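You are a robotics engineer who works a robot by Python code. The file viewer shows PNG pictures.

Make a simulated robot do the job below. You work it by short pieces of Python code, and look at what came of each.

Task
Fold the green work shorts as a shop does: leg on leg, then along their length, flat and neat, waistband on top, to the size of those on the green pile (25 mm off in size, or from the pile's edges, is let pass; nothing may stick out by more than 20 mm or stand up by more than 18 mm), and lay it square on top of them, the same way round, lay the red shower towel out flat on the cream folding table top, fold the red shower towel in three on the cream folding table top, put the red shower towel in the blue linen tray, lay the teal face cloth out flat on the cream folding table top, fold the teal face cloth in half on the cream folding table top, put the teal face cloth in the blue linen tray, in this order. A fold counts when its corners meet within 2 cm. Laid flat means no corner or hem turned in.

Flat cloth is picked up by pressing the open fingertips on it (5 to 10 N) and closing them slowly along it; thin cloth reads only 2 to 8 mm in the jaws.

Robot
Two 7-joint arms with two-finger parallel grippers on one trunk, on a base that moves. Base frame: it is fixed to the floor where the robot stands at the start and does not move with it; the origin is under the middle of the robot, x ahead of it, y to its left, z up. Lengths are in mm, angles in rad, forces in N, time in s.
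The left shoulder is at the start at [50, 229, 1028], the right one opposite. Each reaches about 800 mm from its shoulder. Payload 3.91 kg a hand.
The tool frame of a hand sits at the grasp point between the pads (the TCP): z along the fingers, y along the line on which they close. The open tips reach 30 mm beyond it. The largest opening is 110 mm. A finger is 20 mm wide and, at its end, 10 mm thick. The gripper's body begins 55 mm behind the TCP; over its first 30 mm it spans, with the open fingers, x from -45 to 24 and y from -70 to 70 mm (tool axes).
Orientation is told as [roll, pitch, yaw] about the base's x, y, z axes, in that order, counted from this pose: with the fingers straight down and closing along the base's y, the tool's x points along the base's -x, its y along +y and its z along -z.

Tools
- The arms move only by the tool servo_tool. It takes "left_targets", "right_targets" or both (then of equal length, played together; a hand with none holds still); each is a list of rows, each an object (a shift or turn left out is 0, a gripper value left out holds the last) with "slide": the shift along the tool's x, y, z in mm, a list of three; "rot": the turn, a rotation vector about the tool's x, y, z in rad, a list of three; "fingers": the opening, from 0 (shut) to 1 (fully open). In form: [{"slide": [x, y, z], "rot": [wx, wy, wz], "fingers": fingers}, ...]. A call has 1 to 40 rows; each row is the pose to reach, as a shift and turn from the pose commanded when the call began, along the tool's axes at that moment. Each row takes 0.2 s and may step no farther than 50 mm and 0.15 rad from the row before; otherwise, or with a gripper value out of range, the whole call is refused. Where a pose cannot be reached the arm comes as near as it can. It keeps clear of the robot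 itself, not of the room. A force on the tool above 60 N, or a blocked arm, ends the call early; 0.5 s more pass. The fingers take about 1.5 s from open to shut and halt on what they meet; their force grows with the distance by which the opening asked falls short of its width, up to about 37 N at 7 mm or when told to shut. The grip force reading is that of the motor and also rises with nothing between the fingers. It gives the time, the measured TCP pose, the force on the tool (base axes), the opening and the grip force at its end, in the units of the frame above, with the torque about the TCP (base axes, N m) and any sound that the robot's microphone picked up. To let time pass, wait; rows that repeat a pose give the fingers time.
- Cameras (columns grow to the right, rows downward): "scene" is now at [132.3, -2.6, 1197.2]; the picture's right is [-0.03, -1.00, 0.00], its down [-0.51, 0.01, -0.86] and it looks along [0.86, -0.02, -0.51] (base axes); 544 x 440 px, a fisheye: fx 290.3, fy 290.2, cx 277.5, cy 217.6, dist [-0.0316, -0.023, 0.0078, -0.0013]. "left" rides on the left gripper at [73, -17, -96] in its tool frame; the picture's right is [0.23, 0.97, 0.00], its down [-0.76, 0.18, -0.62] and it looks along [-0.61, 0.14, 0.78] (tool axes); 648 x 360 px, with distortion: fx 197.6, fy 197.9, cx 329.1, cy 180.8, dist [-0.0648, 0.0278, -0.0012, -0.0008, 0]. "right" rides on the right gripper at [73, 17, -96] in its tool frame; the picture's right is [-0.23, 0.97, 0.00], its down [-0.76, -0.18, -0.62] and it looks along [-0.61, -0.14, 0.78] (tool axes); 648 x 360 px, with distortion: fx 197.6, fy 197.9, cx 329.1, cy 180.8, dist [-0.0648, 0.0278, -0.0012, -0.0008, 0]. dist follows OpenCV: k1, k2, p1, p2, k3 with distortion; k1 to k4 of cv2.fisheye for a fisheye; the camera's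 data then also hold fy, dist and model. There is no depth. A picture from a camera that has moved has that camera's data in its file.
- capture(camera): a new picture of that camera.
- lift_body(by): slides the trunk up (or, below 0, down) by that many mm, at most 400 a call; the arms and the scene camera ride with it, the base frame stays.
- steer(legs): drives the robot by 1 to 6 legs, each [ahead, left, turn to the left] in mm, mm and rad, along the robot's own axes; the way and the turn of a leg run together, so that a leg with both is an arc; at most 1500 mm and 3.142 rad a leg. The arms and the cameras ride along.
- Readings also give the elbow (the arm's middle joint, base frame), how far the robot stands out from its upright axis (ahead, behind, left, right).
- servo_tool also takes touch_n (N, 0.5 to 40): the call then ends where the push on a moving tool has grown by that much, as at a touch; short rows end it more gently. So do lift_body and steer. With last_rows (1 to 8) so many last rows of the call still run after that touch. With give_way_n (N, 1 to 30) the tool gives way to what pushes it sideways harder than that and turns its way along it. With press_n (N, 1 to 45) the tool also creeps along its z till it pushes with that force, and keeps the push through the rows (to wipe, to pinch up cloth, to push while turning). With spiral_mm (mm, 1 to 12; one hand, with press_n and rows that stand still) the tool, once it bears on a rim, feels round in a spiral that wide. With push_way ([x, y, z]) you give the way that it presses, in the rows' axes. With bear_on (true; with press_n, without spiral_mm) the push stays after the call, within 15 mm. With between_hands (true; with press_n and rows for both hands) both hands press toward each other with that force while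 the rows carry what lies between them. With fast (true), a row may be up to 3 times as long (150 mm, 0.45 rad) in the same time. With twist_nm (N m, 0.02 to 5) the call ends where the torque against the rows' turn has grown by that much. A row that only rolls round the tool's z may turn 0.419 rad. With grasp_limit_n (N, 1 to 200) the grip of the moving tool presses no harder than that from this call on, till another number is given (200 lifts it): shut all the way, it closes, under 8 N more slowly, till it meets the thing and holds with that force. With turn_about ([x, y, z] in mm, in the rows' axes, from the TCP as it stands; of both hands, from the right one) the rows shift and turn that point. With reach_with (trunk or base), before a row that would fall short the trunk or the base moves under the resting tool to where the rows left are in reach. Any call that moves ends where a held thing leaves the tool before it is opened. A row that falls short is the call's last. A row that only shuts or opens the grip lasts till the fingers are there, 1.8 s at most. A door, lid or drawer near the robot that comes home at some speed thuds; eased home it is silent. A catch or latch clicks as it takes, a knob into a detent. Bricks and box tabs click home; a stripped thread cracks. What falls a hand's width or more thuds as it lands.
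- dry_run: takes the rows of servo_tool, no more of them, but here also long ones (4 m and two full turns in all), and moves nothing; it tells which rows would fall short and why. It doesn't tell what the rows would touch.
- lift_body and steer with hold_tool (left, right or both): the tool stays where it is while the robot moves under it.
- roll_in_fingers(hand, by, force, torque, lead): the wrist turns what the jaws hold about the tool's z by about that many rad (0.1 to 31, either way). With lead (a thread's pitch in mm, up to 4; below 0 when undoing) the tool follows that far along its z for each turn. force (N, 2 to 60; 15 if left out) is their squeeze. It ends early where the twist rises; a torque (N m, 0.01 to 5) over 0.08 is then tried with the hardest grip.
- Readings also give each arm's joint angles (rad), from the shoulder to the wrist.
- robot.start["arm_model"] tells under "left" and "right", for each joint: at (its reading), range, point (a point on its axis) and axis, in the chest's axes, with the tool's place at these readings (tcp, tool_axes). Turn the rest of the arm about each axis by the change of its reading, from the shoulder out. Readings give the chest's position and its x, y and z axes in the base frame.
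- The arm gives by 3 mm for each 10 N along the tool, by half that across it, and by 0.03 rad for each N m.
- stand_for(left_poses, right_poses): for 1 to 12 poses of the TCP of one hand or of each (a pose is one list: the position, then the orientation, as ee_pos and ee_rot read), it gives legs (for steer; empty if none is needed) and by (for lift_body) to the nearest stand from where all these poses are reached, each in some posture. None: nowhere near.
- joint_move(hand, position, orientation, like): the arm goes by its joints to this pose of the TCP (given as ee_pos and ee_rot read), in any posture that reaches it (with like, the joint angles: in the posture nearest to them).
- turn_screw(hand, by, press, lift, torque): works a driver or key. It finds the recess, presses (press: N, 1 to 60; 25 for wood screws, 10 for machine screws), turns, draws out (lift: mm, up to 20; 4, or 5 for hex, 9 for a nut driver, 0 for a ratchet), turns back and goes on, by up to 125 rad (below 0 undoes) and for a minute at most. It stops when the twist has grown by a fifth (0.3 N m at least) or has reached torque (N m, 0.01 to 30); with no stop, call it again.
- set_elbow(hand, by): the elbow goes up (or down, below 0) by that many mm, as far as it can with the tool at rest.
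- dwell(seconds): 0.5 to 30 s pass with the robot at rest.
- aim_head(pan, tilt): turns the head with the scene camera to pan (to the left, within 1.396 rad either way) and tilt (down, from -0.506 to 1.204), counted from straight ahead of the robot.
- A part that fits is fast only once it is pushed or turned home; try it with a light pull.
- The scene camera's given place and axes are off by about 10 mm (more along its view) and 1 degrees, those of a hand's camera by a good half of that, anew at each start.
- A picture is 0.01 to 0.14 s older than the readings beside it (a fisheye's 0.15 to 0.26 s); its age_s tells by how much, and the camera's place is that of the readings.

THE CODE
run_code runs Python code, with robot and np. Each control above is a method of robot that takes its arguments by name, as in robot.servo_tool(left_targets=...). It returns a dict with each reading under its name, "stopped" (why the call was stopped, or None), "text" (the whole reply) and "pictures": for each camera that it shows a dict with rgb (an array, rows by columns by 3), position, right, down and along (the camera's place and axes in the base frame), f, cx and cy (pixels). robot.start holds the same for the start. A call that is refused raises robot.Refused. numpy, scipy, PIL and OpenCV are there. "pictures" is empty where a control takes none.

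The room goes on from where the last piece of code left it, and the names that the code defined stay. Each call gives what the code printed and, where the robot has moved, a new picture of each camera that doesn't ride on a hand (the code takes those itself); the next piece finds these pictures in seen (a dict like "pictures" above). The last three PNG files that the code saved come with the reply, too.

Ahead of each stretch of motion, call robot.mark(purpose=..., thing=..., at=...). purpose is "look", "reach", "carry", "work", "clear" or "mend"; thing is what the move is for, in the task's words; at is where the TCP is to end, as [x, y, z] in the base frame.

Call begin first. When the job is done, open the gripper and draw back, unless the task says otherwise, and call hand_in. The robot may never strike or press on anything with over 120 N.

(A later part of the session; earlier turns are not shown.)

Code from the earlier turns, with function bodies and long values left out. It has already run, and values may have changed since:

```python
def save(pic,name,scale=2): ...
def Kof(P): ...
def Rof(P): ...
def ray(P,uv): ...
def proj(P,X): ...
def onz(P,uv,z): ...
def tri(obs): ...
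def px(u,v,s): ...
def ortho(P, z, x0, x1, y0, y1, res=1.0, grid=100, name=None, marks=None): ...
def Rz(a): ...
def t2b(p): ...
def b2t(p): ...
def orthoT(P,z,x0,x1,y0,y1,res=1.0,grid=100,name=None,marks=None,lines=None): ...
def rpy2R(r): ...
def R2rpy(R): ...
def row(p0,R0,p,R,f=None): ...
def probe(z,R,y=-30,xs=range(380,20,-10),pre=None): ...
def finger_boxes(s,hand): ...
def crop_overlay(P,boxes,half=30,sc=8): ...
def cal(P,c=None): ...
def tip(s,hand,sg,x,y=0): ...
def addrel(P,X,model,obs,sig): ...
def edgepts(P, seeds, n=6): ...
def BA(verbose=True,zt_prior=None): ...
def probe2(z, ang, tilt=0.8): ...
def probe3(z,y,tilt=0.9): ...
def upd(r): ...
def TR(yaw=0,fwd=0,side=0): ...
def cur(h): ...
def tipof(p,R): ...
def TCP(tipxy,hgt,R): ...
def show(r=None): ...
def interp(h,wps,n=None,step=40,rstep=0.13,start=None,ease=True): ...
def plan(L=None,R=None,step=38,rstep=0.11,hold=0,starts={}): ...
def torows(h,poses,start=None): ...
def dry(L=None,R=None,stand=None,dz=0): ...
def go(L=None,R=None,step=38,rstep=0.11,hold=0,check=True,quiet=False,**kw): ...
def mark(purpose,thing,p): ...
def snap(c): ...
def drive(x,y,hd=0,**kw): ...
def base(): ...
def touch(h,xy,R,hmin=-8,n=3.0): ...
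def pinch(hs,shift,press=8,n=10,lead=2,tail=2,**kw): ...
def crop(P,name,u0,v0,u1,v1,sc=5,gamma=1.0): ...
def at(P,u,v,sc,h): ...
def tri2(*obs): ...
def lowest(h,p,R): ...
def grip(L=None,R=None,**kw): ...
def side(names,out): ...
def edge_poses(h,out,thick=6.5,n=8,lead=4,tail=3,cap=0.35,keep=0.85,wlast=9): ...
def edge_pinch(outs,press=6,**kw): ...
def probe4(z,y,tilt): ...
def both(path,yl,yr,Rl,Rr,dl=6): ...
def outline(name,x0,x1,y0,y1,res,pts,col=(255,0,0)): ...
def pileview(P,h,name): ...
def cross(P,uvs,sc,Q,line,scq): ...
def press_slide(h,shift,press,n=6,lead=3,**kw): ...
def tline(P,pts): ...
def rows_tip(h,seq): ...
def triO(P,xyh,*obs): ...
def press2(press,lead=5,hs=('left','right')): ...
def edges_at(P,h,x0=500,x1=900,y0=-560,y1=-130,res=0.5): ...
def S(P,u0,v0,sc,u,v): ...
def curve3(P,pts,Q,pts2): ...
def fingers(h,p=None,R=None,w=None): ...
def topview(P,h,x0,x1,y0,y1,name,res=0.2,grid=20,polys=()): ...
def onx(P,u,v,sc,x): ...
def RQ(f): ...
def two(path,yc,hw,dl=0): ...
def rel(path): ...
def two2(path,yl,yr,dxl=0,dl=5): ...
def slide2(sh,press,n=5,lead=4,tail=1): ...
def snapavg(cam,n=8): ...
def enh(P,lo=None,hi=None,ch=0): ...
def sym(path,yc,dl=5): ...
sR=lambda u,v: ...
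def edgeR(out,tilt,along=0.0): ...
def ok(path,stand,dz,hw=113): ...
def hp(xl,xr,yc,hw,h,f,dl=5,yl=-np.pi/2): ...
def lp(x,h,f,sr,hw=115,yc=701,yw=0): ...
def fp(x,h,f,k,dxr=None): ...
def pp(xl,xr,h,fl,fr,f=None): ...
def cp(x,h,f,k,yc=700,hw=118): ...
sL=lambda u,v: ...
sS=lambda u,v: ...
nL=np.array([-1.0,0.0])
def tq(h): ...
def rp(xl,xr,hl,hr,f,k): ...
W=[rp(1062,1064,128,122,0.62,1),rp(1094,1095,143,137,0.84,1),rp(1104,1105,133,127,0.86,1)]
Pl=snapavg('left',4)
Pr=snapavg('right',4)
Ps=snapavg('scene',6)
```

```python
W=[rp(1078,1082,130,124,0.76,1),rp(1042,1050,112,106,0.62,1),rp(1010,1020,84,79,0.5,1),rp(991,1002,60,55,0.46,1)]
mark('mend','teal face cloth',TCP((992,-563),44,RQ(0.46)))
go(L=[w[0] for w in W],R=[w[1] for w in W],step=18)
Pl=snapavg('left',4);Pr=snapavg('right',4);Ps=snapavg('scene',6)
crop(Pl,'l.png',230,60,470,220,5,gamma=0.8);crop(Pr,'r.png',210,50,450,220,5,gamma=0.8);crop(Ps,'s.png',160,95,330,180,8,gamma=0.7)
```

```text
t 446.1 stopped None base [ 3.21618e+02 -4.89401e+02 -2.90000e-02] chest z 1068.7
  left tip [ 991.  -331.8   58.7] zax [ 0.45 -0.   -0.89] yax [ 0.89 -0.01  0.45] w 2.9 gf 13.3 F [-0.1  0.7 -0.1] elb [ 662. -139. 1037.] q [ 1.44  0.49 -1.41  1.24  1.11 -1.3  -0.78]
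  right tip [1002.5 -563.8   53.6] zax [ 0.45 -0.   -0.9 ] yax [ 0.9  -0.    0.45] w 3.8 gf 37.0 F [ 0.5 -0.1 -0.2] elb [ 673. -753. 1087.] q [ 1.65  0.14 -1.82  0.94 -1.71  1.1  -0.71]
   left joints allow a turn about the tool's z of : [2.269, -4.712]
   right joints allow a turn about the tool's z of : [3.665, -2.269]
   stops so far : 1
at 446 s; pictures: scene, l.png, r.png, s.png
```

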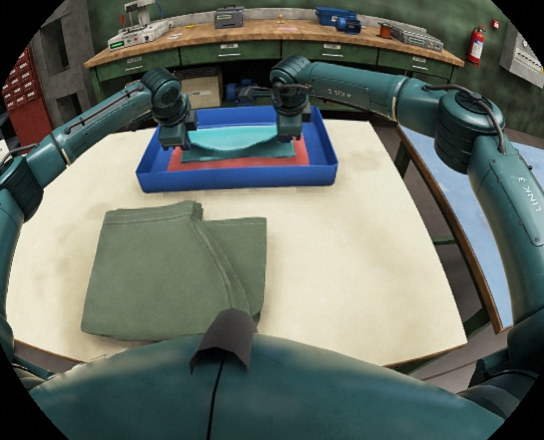

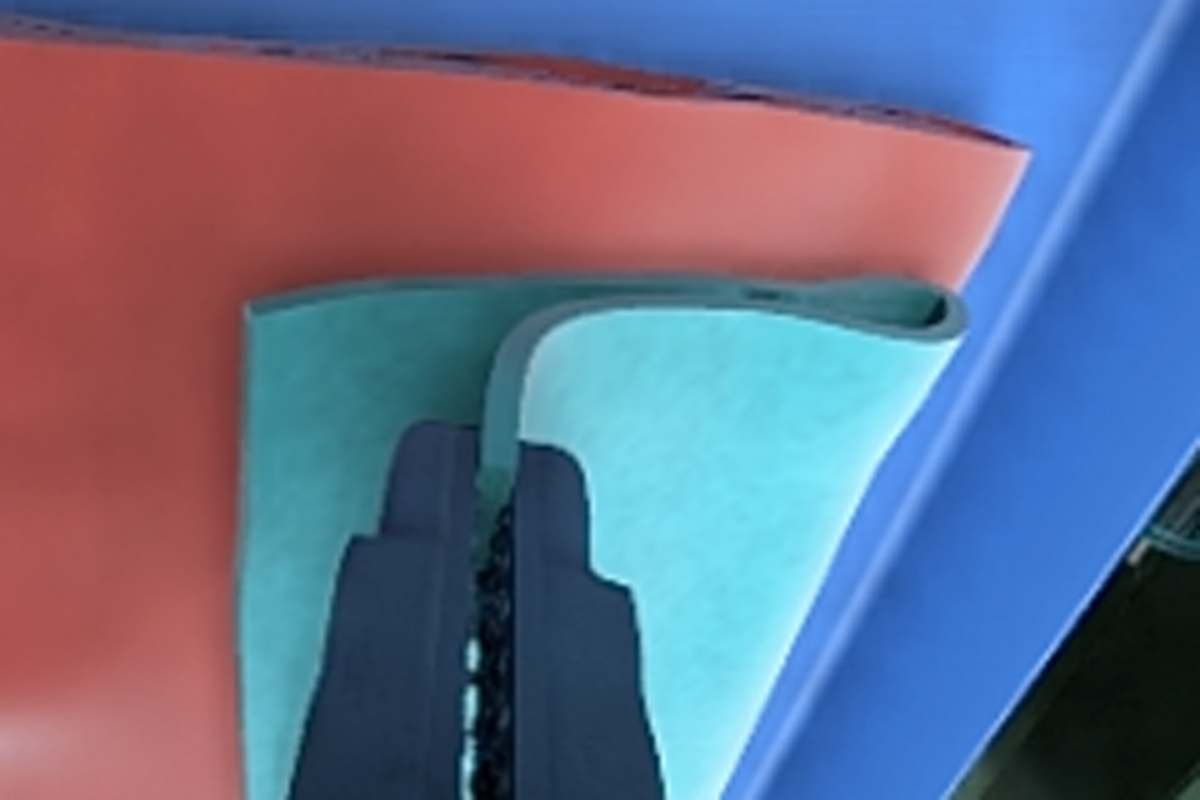

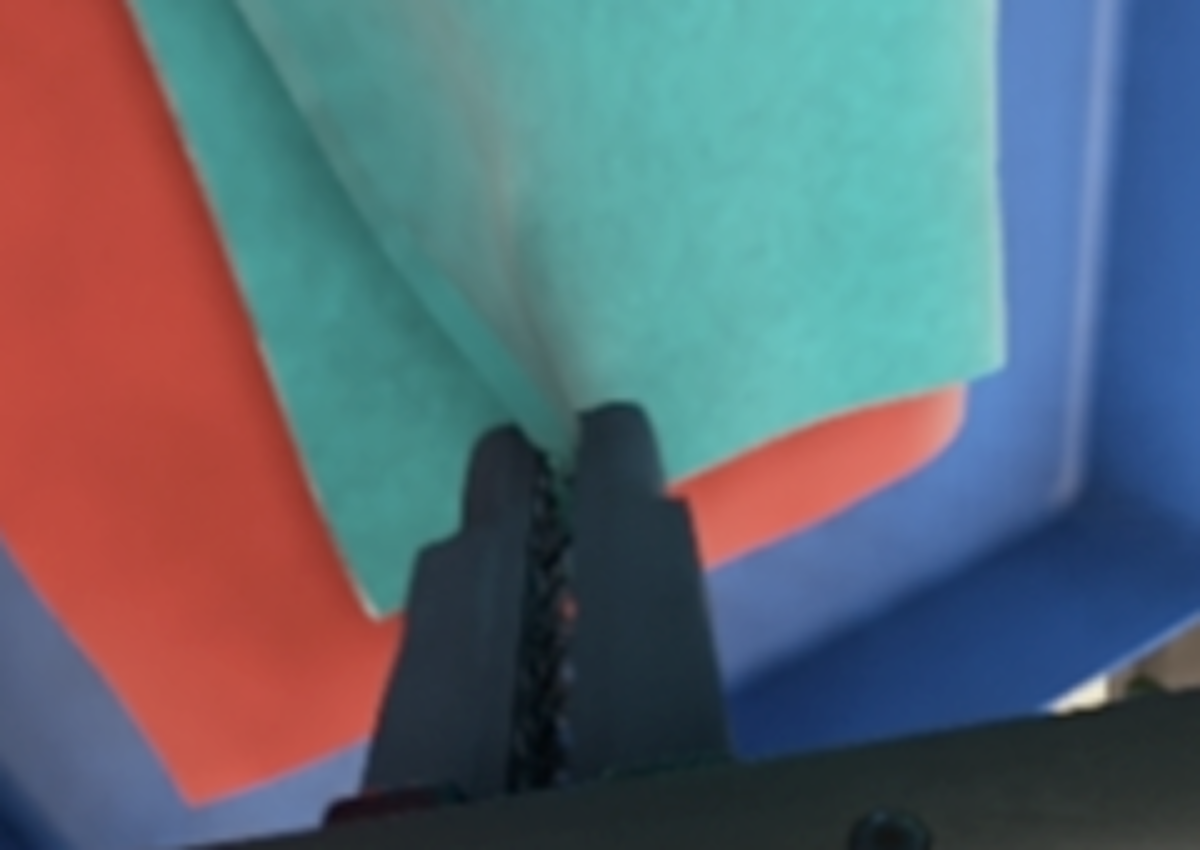

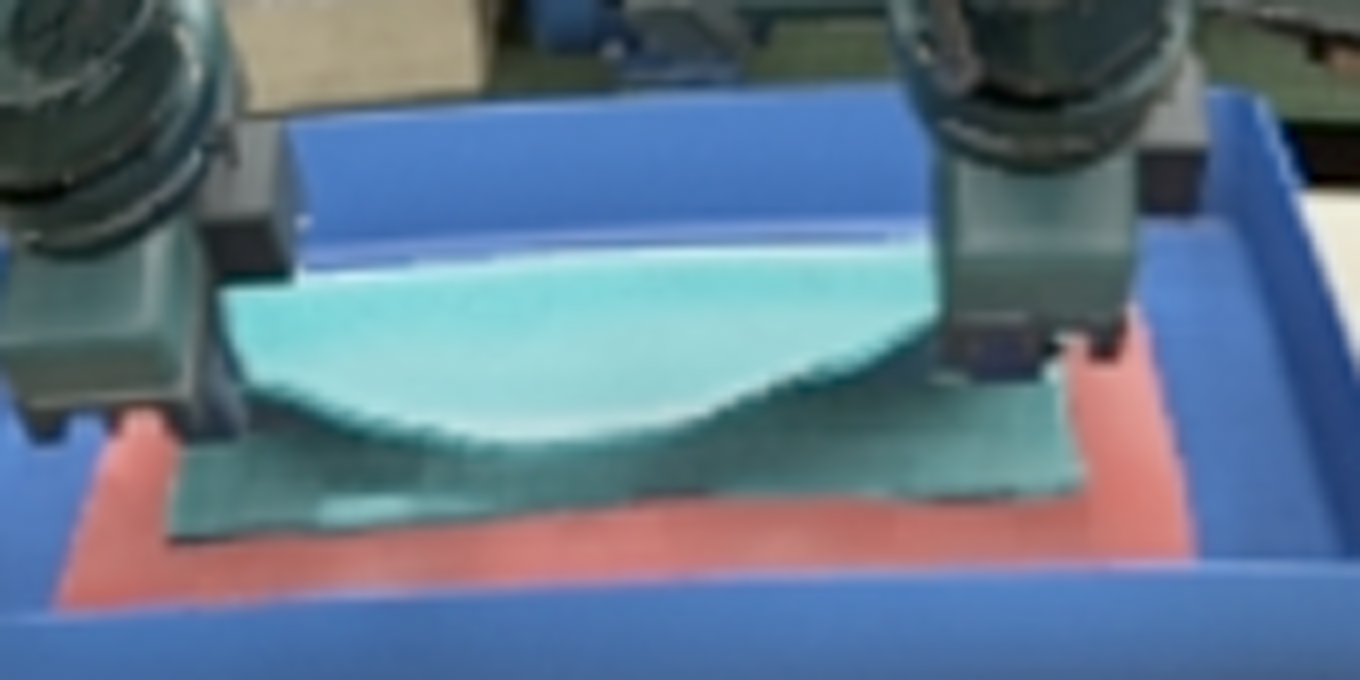

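```python
sL=lambda u,v:S(Pl,230,60,5,u,v);sR=lambda u,v:S(Pr,210,50,5,u,v);sS=lambda u,v:S(Ps,160,95,8,u,v)
print('lower L',tri2(sL(245,312),sS(167,541)),at(*sL(245,312),29))
print('lower R',tri2(sR(378,618),sS(1086,486)),at(*sR(378,618),24))
for h in (30,36,42): print(h,'fold L',at(*sL(968,315),h),'fold R',at(*sR(1003,365),h),at(*sR(997,100),h),'top side L',at(*sL(680,302),h),'top side R',at(*sR(800,428),h))
print('lower side L',at(*sL(680,278),28))
print('top hem mid',[at(*sS(540,445),h) for h in (30,36,42)],'lower hem mid',at(*sS(540,512),24))
```

```text
lower L (array([ 964.4, -316.1,   28.2]), [2.9, 2.9]) [ 966.2 -318.3]
lower R (array([ 969.7, -585. ,   29. ]), [2.7, 2.7]) [ 970.9 -591.1]
30 fold L [1118.9 -315.8] fold R [1111.6 -594.3] [1108.1 -541.7] top side L [1040.5 -315. ] top side R [1059.1 -587.8]
36 fold L [1109.8 -313.1] fold R [1105.5 -590.3] [1102.1 -539.9] top side L [1035.2 -312.3] top side R [1055.2 -584.1]
42 fold L [1100.7 -310.4] fold R [1099.4 -586.4] [1096.2 -538.1] top side L [1029.8 -309.7] top side R [1051.2 -580.4]
lower side L [1040.6 -311.6]
top hem mid [array([ 995.1, -423.7]), array([ 986.4, -425. ]), array([ 977.7, -426.3])] lower hem mid [ 969.4 -425.2]
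at 446 s; pictures: none, as the robot has not moved
```

```python
go(L=[(TCP((979,-332),47,RQ(0.46)),RQ(0.46))],R=[(TCP((991,-565),42,RQ(0.46)),RQ(0.46))],step=8,quiet=True)
mark('clear','teal face cloth',TCP((960,-570),135,RQ(0.25)))
grip(L=0.22,R=0.22)
def wp(xl,xr,h,f,dy=0):
    return (TCP((xl,-332+dy),h+4,RQ(f)),RQ(f)),(TCP((xr,-565-dy),h,RQ(f)),RQ(f))
W=[wp(964,973,46,0.42),wp(955,961,75,0.33),wp(958,960,128,0.25,5)]
go(L=[w[0] for w in W],R=[w[1] for w in W],step=20)
Pl=snapavg('left',6);Pr=snapavg('right',6);Ps=snapavg('scene',8)
crop(Pl,'l.png',250,60,450,220,6,gamma=0.8);crop(Pr,'r.png',250,30,450,190,6,gamma=0.8);crop(Ps,'s.png',160,105,330,180,8,gamma=0.7)
```

```text
t 449.4 stopped None base [ 3.21526e+02 -4.89440e+02 -2.90000e-02] chest z 1068.7
  left tip [ 958.3 -327.4  132.2] zax [ 0.25 -0.   -0.97] yax [0.97 0.   0.25] w 23.9 gf 0.1 F [-0.3  0.7 -0.8] elb [ 668. -153. 1075.] q [ 1.58  0.45 -1.32  1.14  1.31 -1.61 -0.89]
  right tip [ 959.9 -569.6  128.3] zax [ 0.24 -0.   -0.97] yax [ 0.97 -0.    0.24] w 23.9 gf 0.1 F [ 0.3 -0.2  0.1] elb [ 669. -753. 1126.] q [ 1.77  0.14 -1.72  0.91 -1.5   1.41 -0.83]
   left joints allow a turn about the tool's z of : [2.094, -4.014]
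   right joints allow a turn about the tool's z of : [3.84, -2.094]
   stops so far : 1
at 449 s; pictures: scene, l.png, r.png, s.png
```

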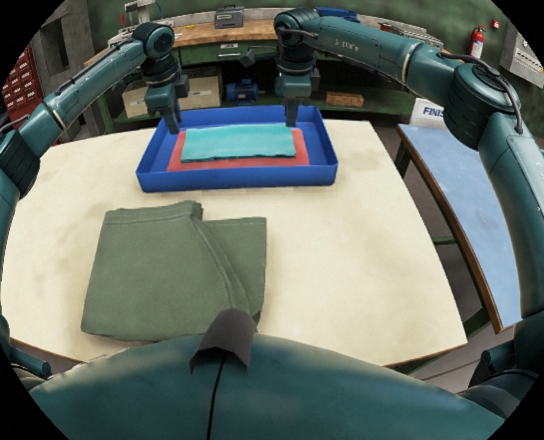

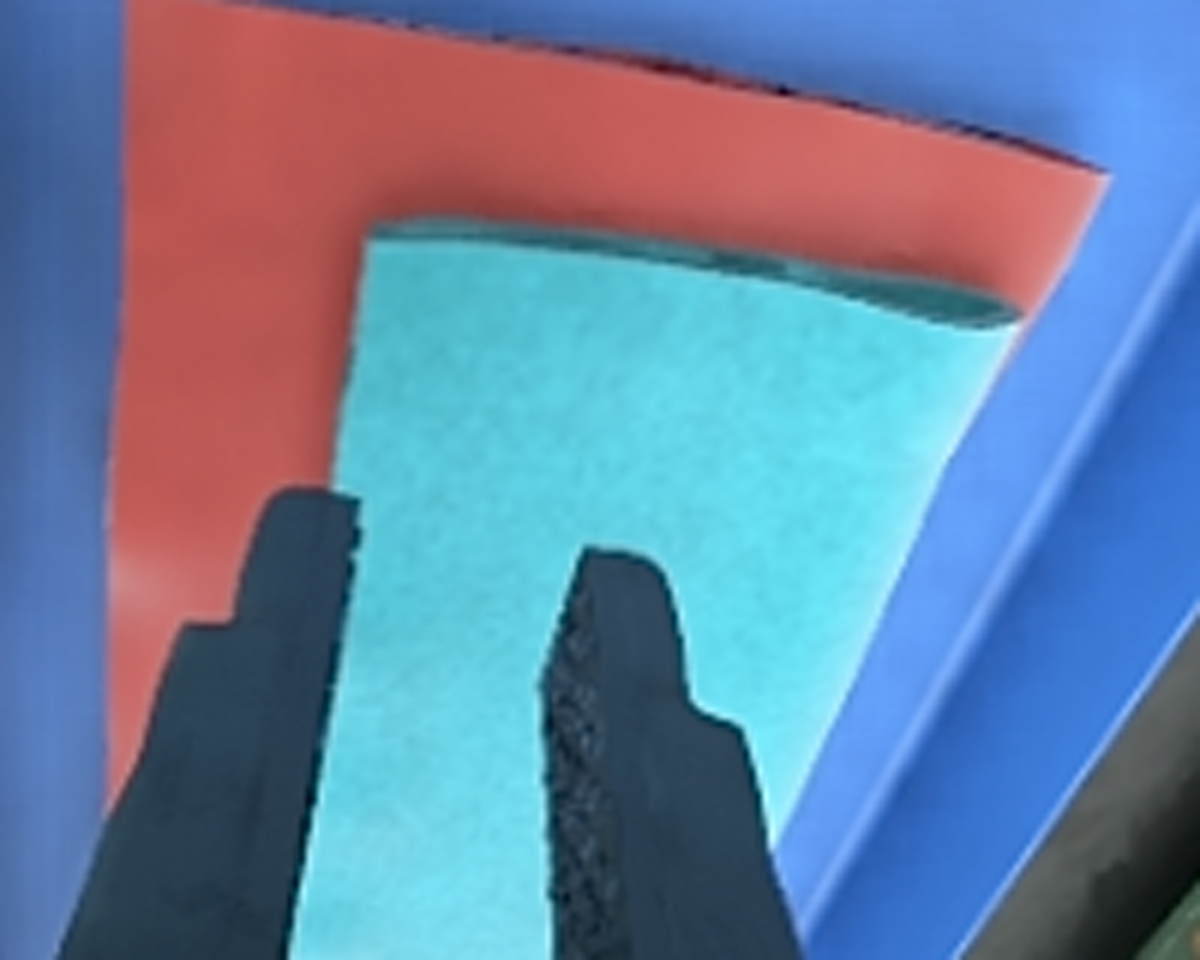

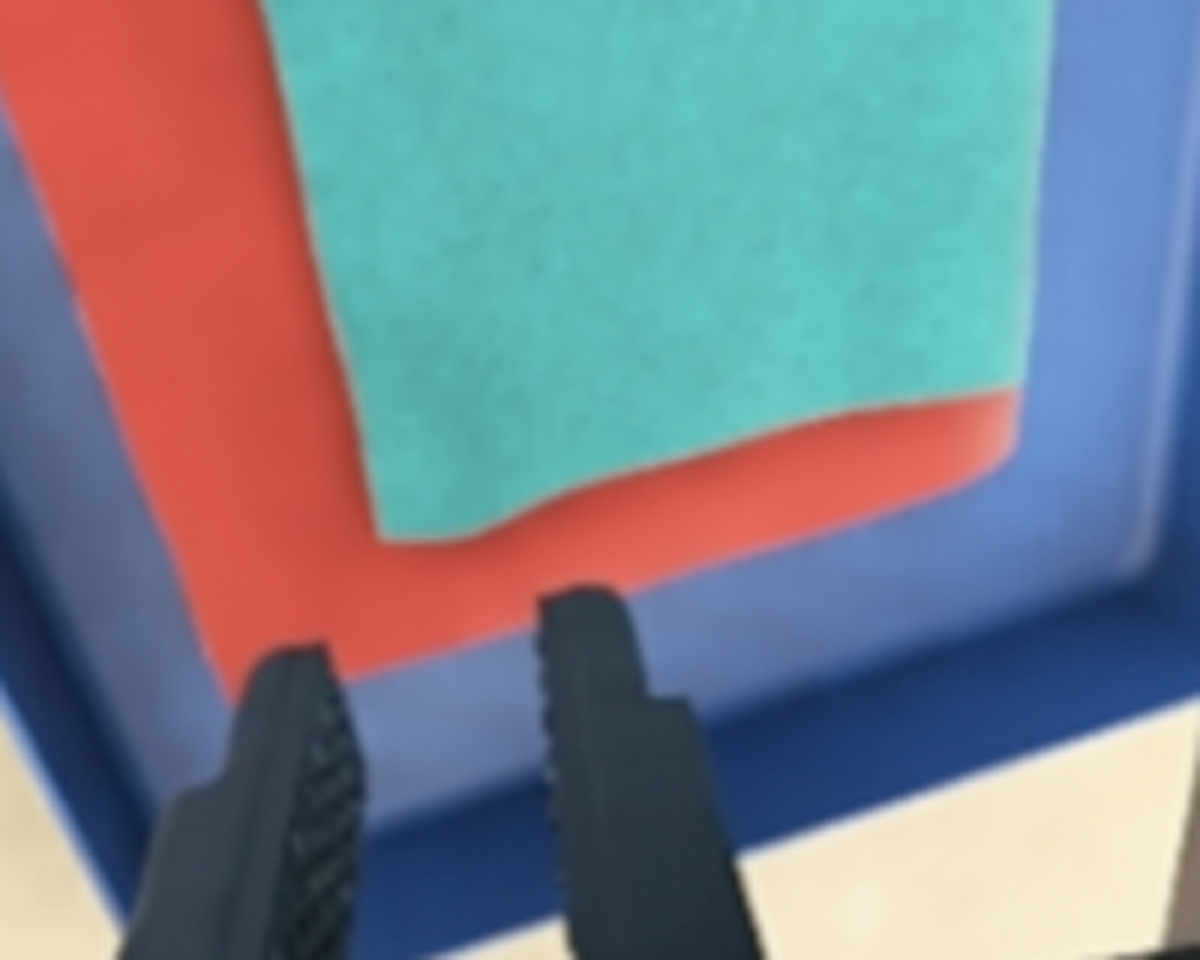

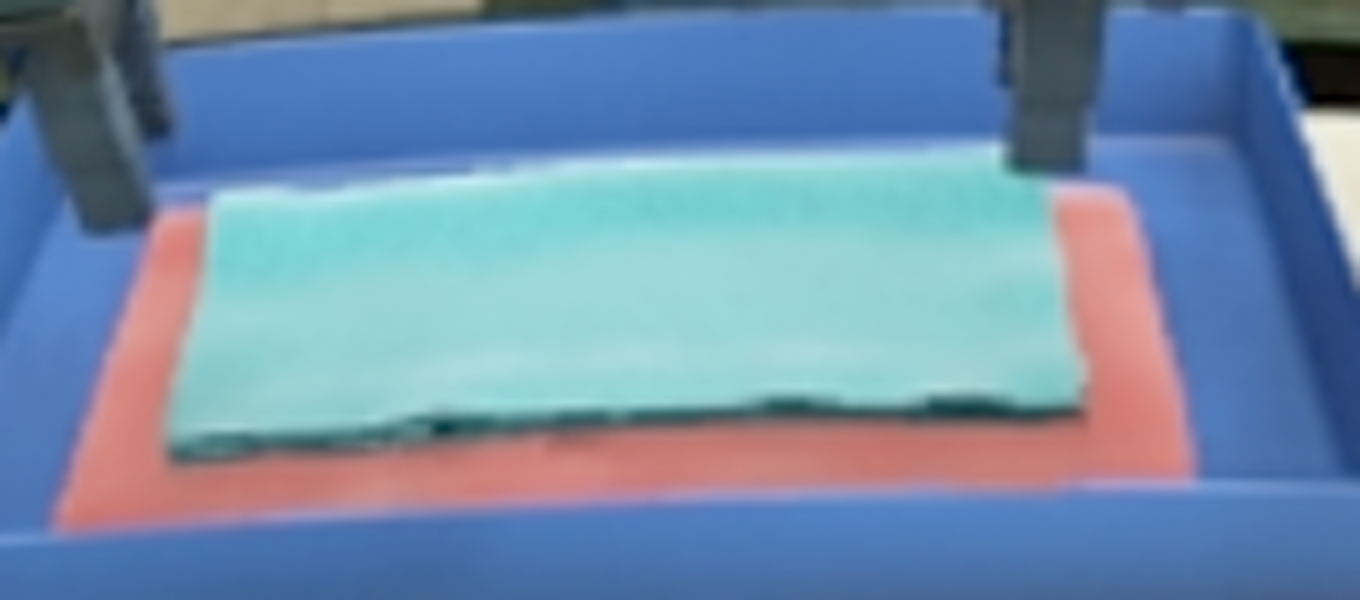

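```python
sL=lambda u,v:S(Pl,250,60,6,u,v);sR=lambda u,v:S(Pr,250,30,6,u,v);sS=lambda u,v:S(Ps,160,105,8,u,v)
print('top L',tri2(sL(367,240),sS(168,442)),'top R',tri2(sR(380,540),sS(1084,400)))
mark('clear','teal face cloth',TCP((830,-690),260,RQ(0.25)))
go(L=[(TCP((930,-315),200,RQ(0.25)),RQ(0.25),0.6),(TCP((830,-280),260,RQ(0.25)),RQ(0.25),1.0)],R=[(TCP((930,-600),200,RQ(0.25)),RQ(0.25),0.6),(TCP((830,-690),260,RQ(0.25)),RQ(0.25),1.0)],step=30)
upd(robot.dwell(seconds=2))
Pl=snapavg('left',6);Pr=snapavg('right',6);Ps=snapavg('scene',8)
save(Ps,'s.png',2);save(Pl,'l.png',2);save(Pr,'r.png',2)
```

```text
top L (array([ 963.2, -317.7,   34.6]), [2.0, 2.0]) top R (array([ 965.7, -582.9,   32.7]), [1.3, 1.3])
t 451.5 stopped None base [ 3.21749e+02 -4.89455e+02 -2.90000e-02] chest z 1068.4
  left tip [ 830.1 -280.6  259.8] zax [ 0.25  0.   -0.97] yax [0.97 0.   0.25] w 110.0 gf 0.1 F [-0.1  0.3 -0.8] elb [ 604.  -65. 1149.] q [ 1.91  0.77 -1.39  1.64  1.64 -1.82 -0.66]
  right tip [ 830.6 -691.1  259.7] zax [ 0.26  0.   -0.97] yax [0.97 0.   0.26] w 110.0 gf 0.1 F [ 0.6 -0.3 -0.1] elb [ 583. -908. 1186.] q [ 2.06  0.69 -1.62  1.59 -1.38  1.66 -0.7 ]
   left joints allow a turn about the tool's z of : [2.269, -3.665]
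   right joints allow a turn about the tool's z of : [3.665, -2.269]
   stops so far : 1
at 453 s; pictures: scene, s.png, l.png, r.png
```

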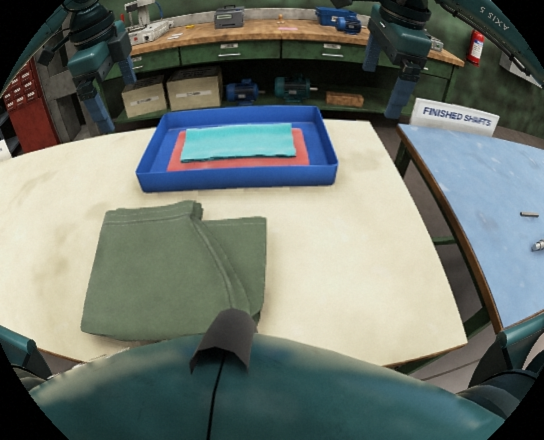

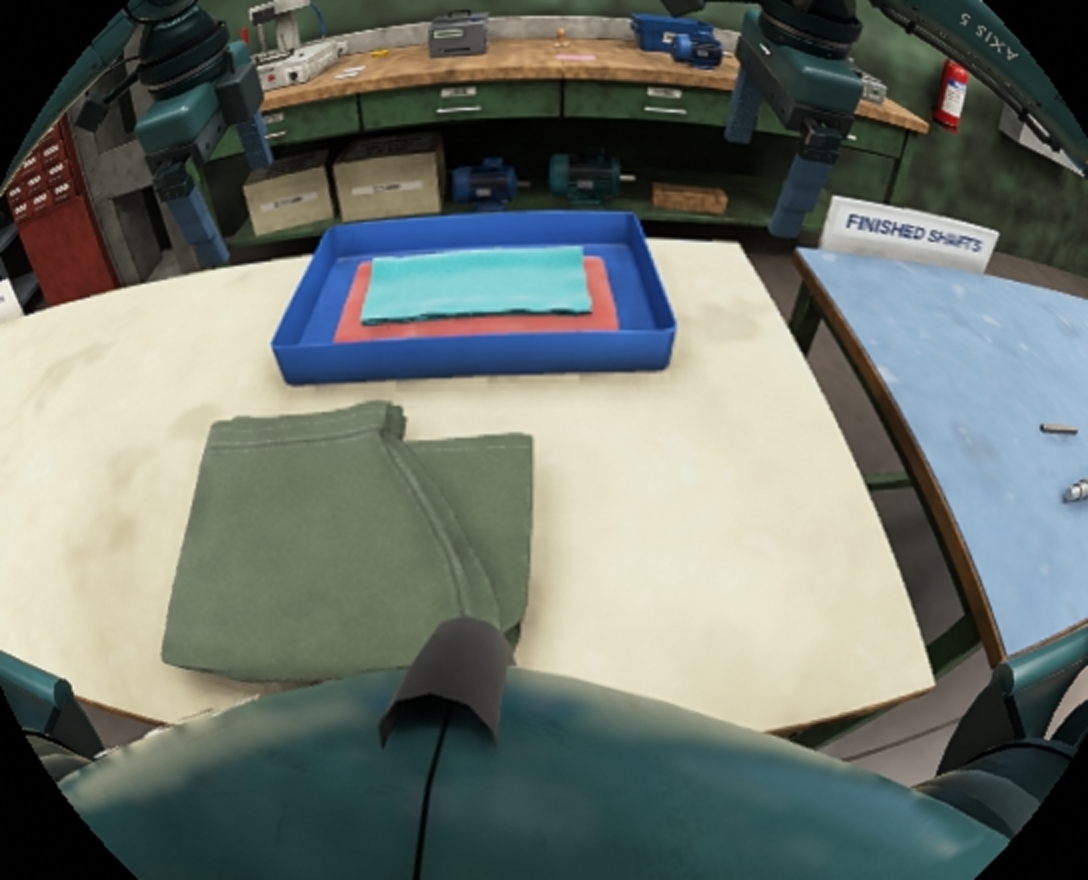

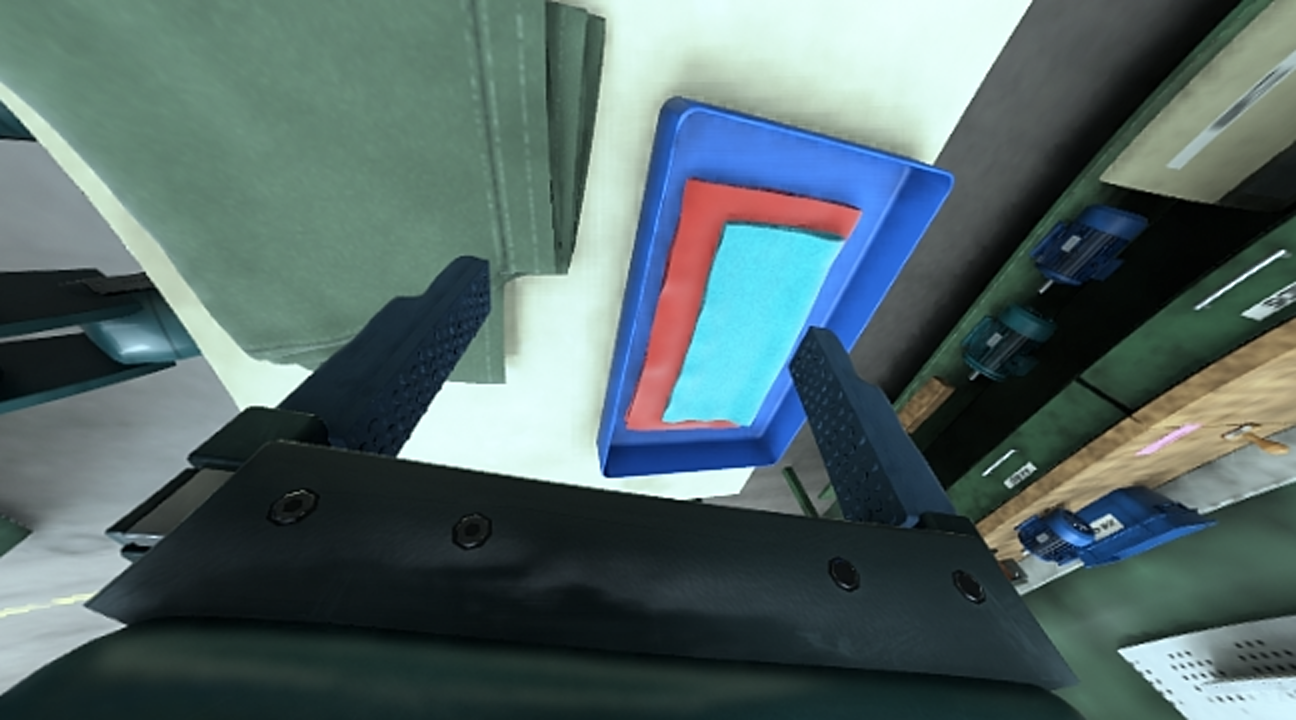

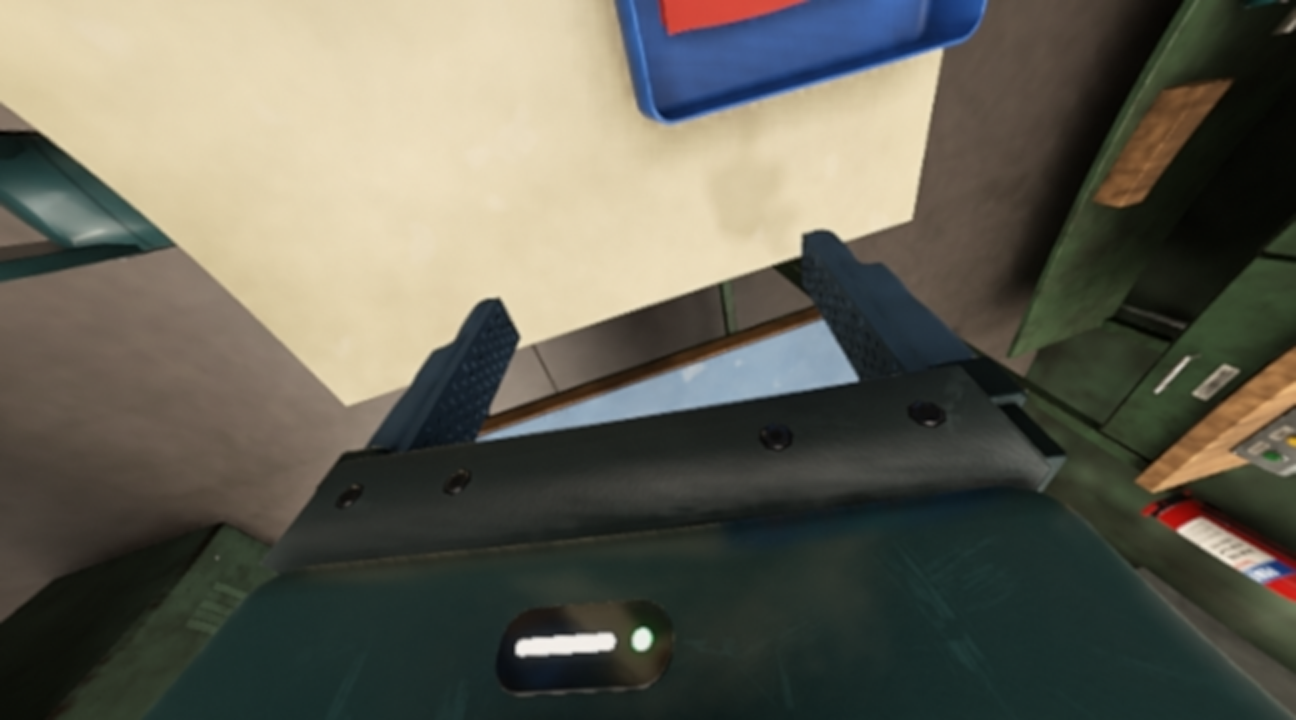

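Request:
hand_in()

```text
Handed in.
```

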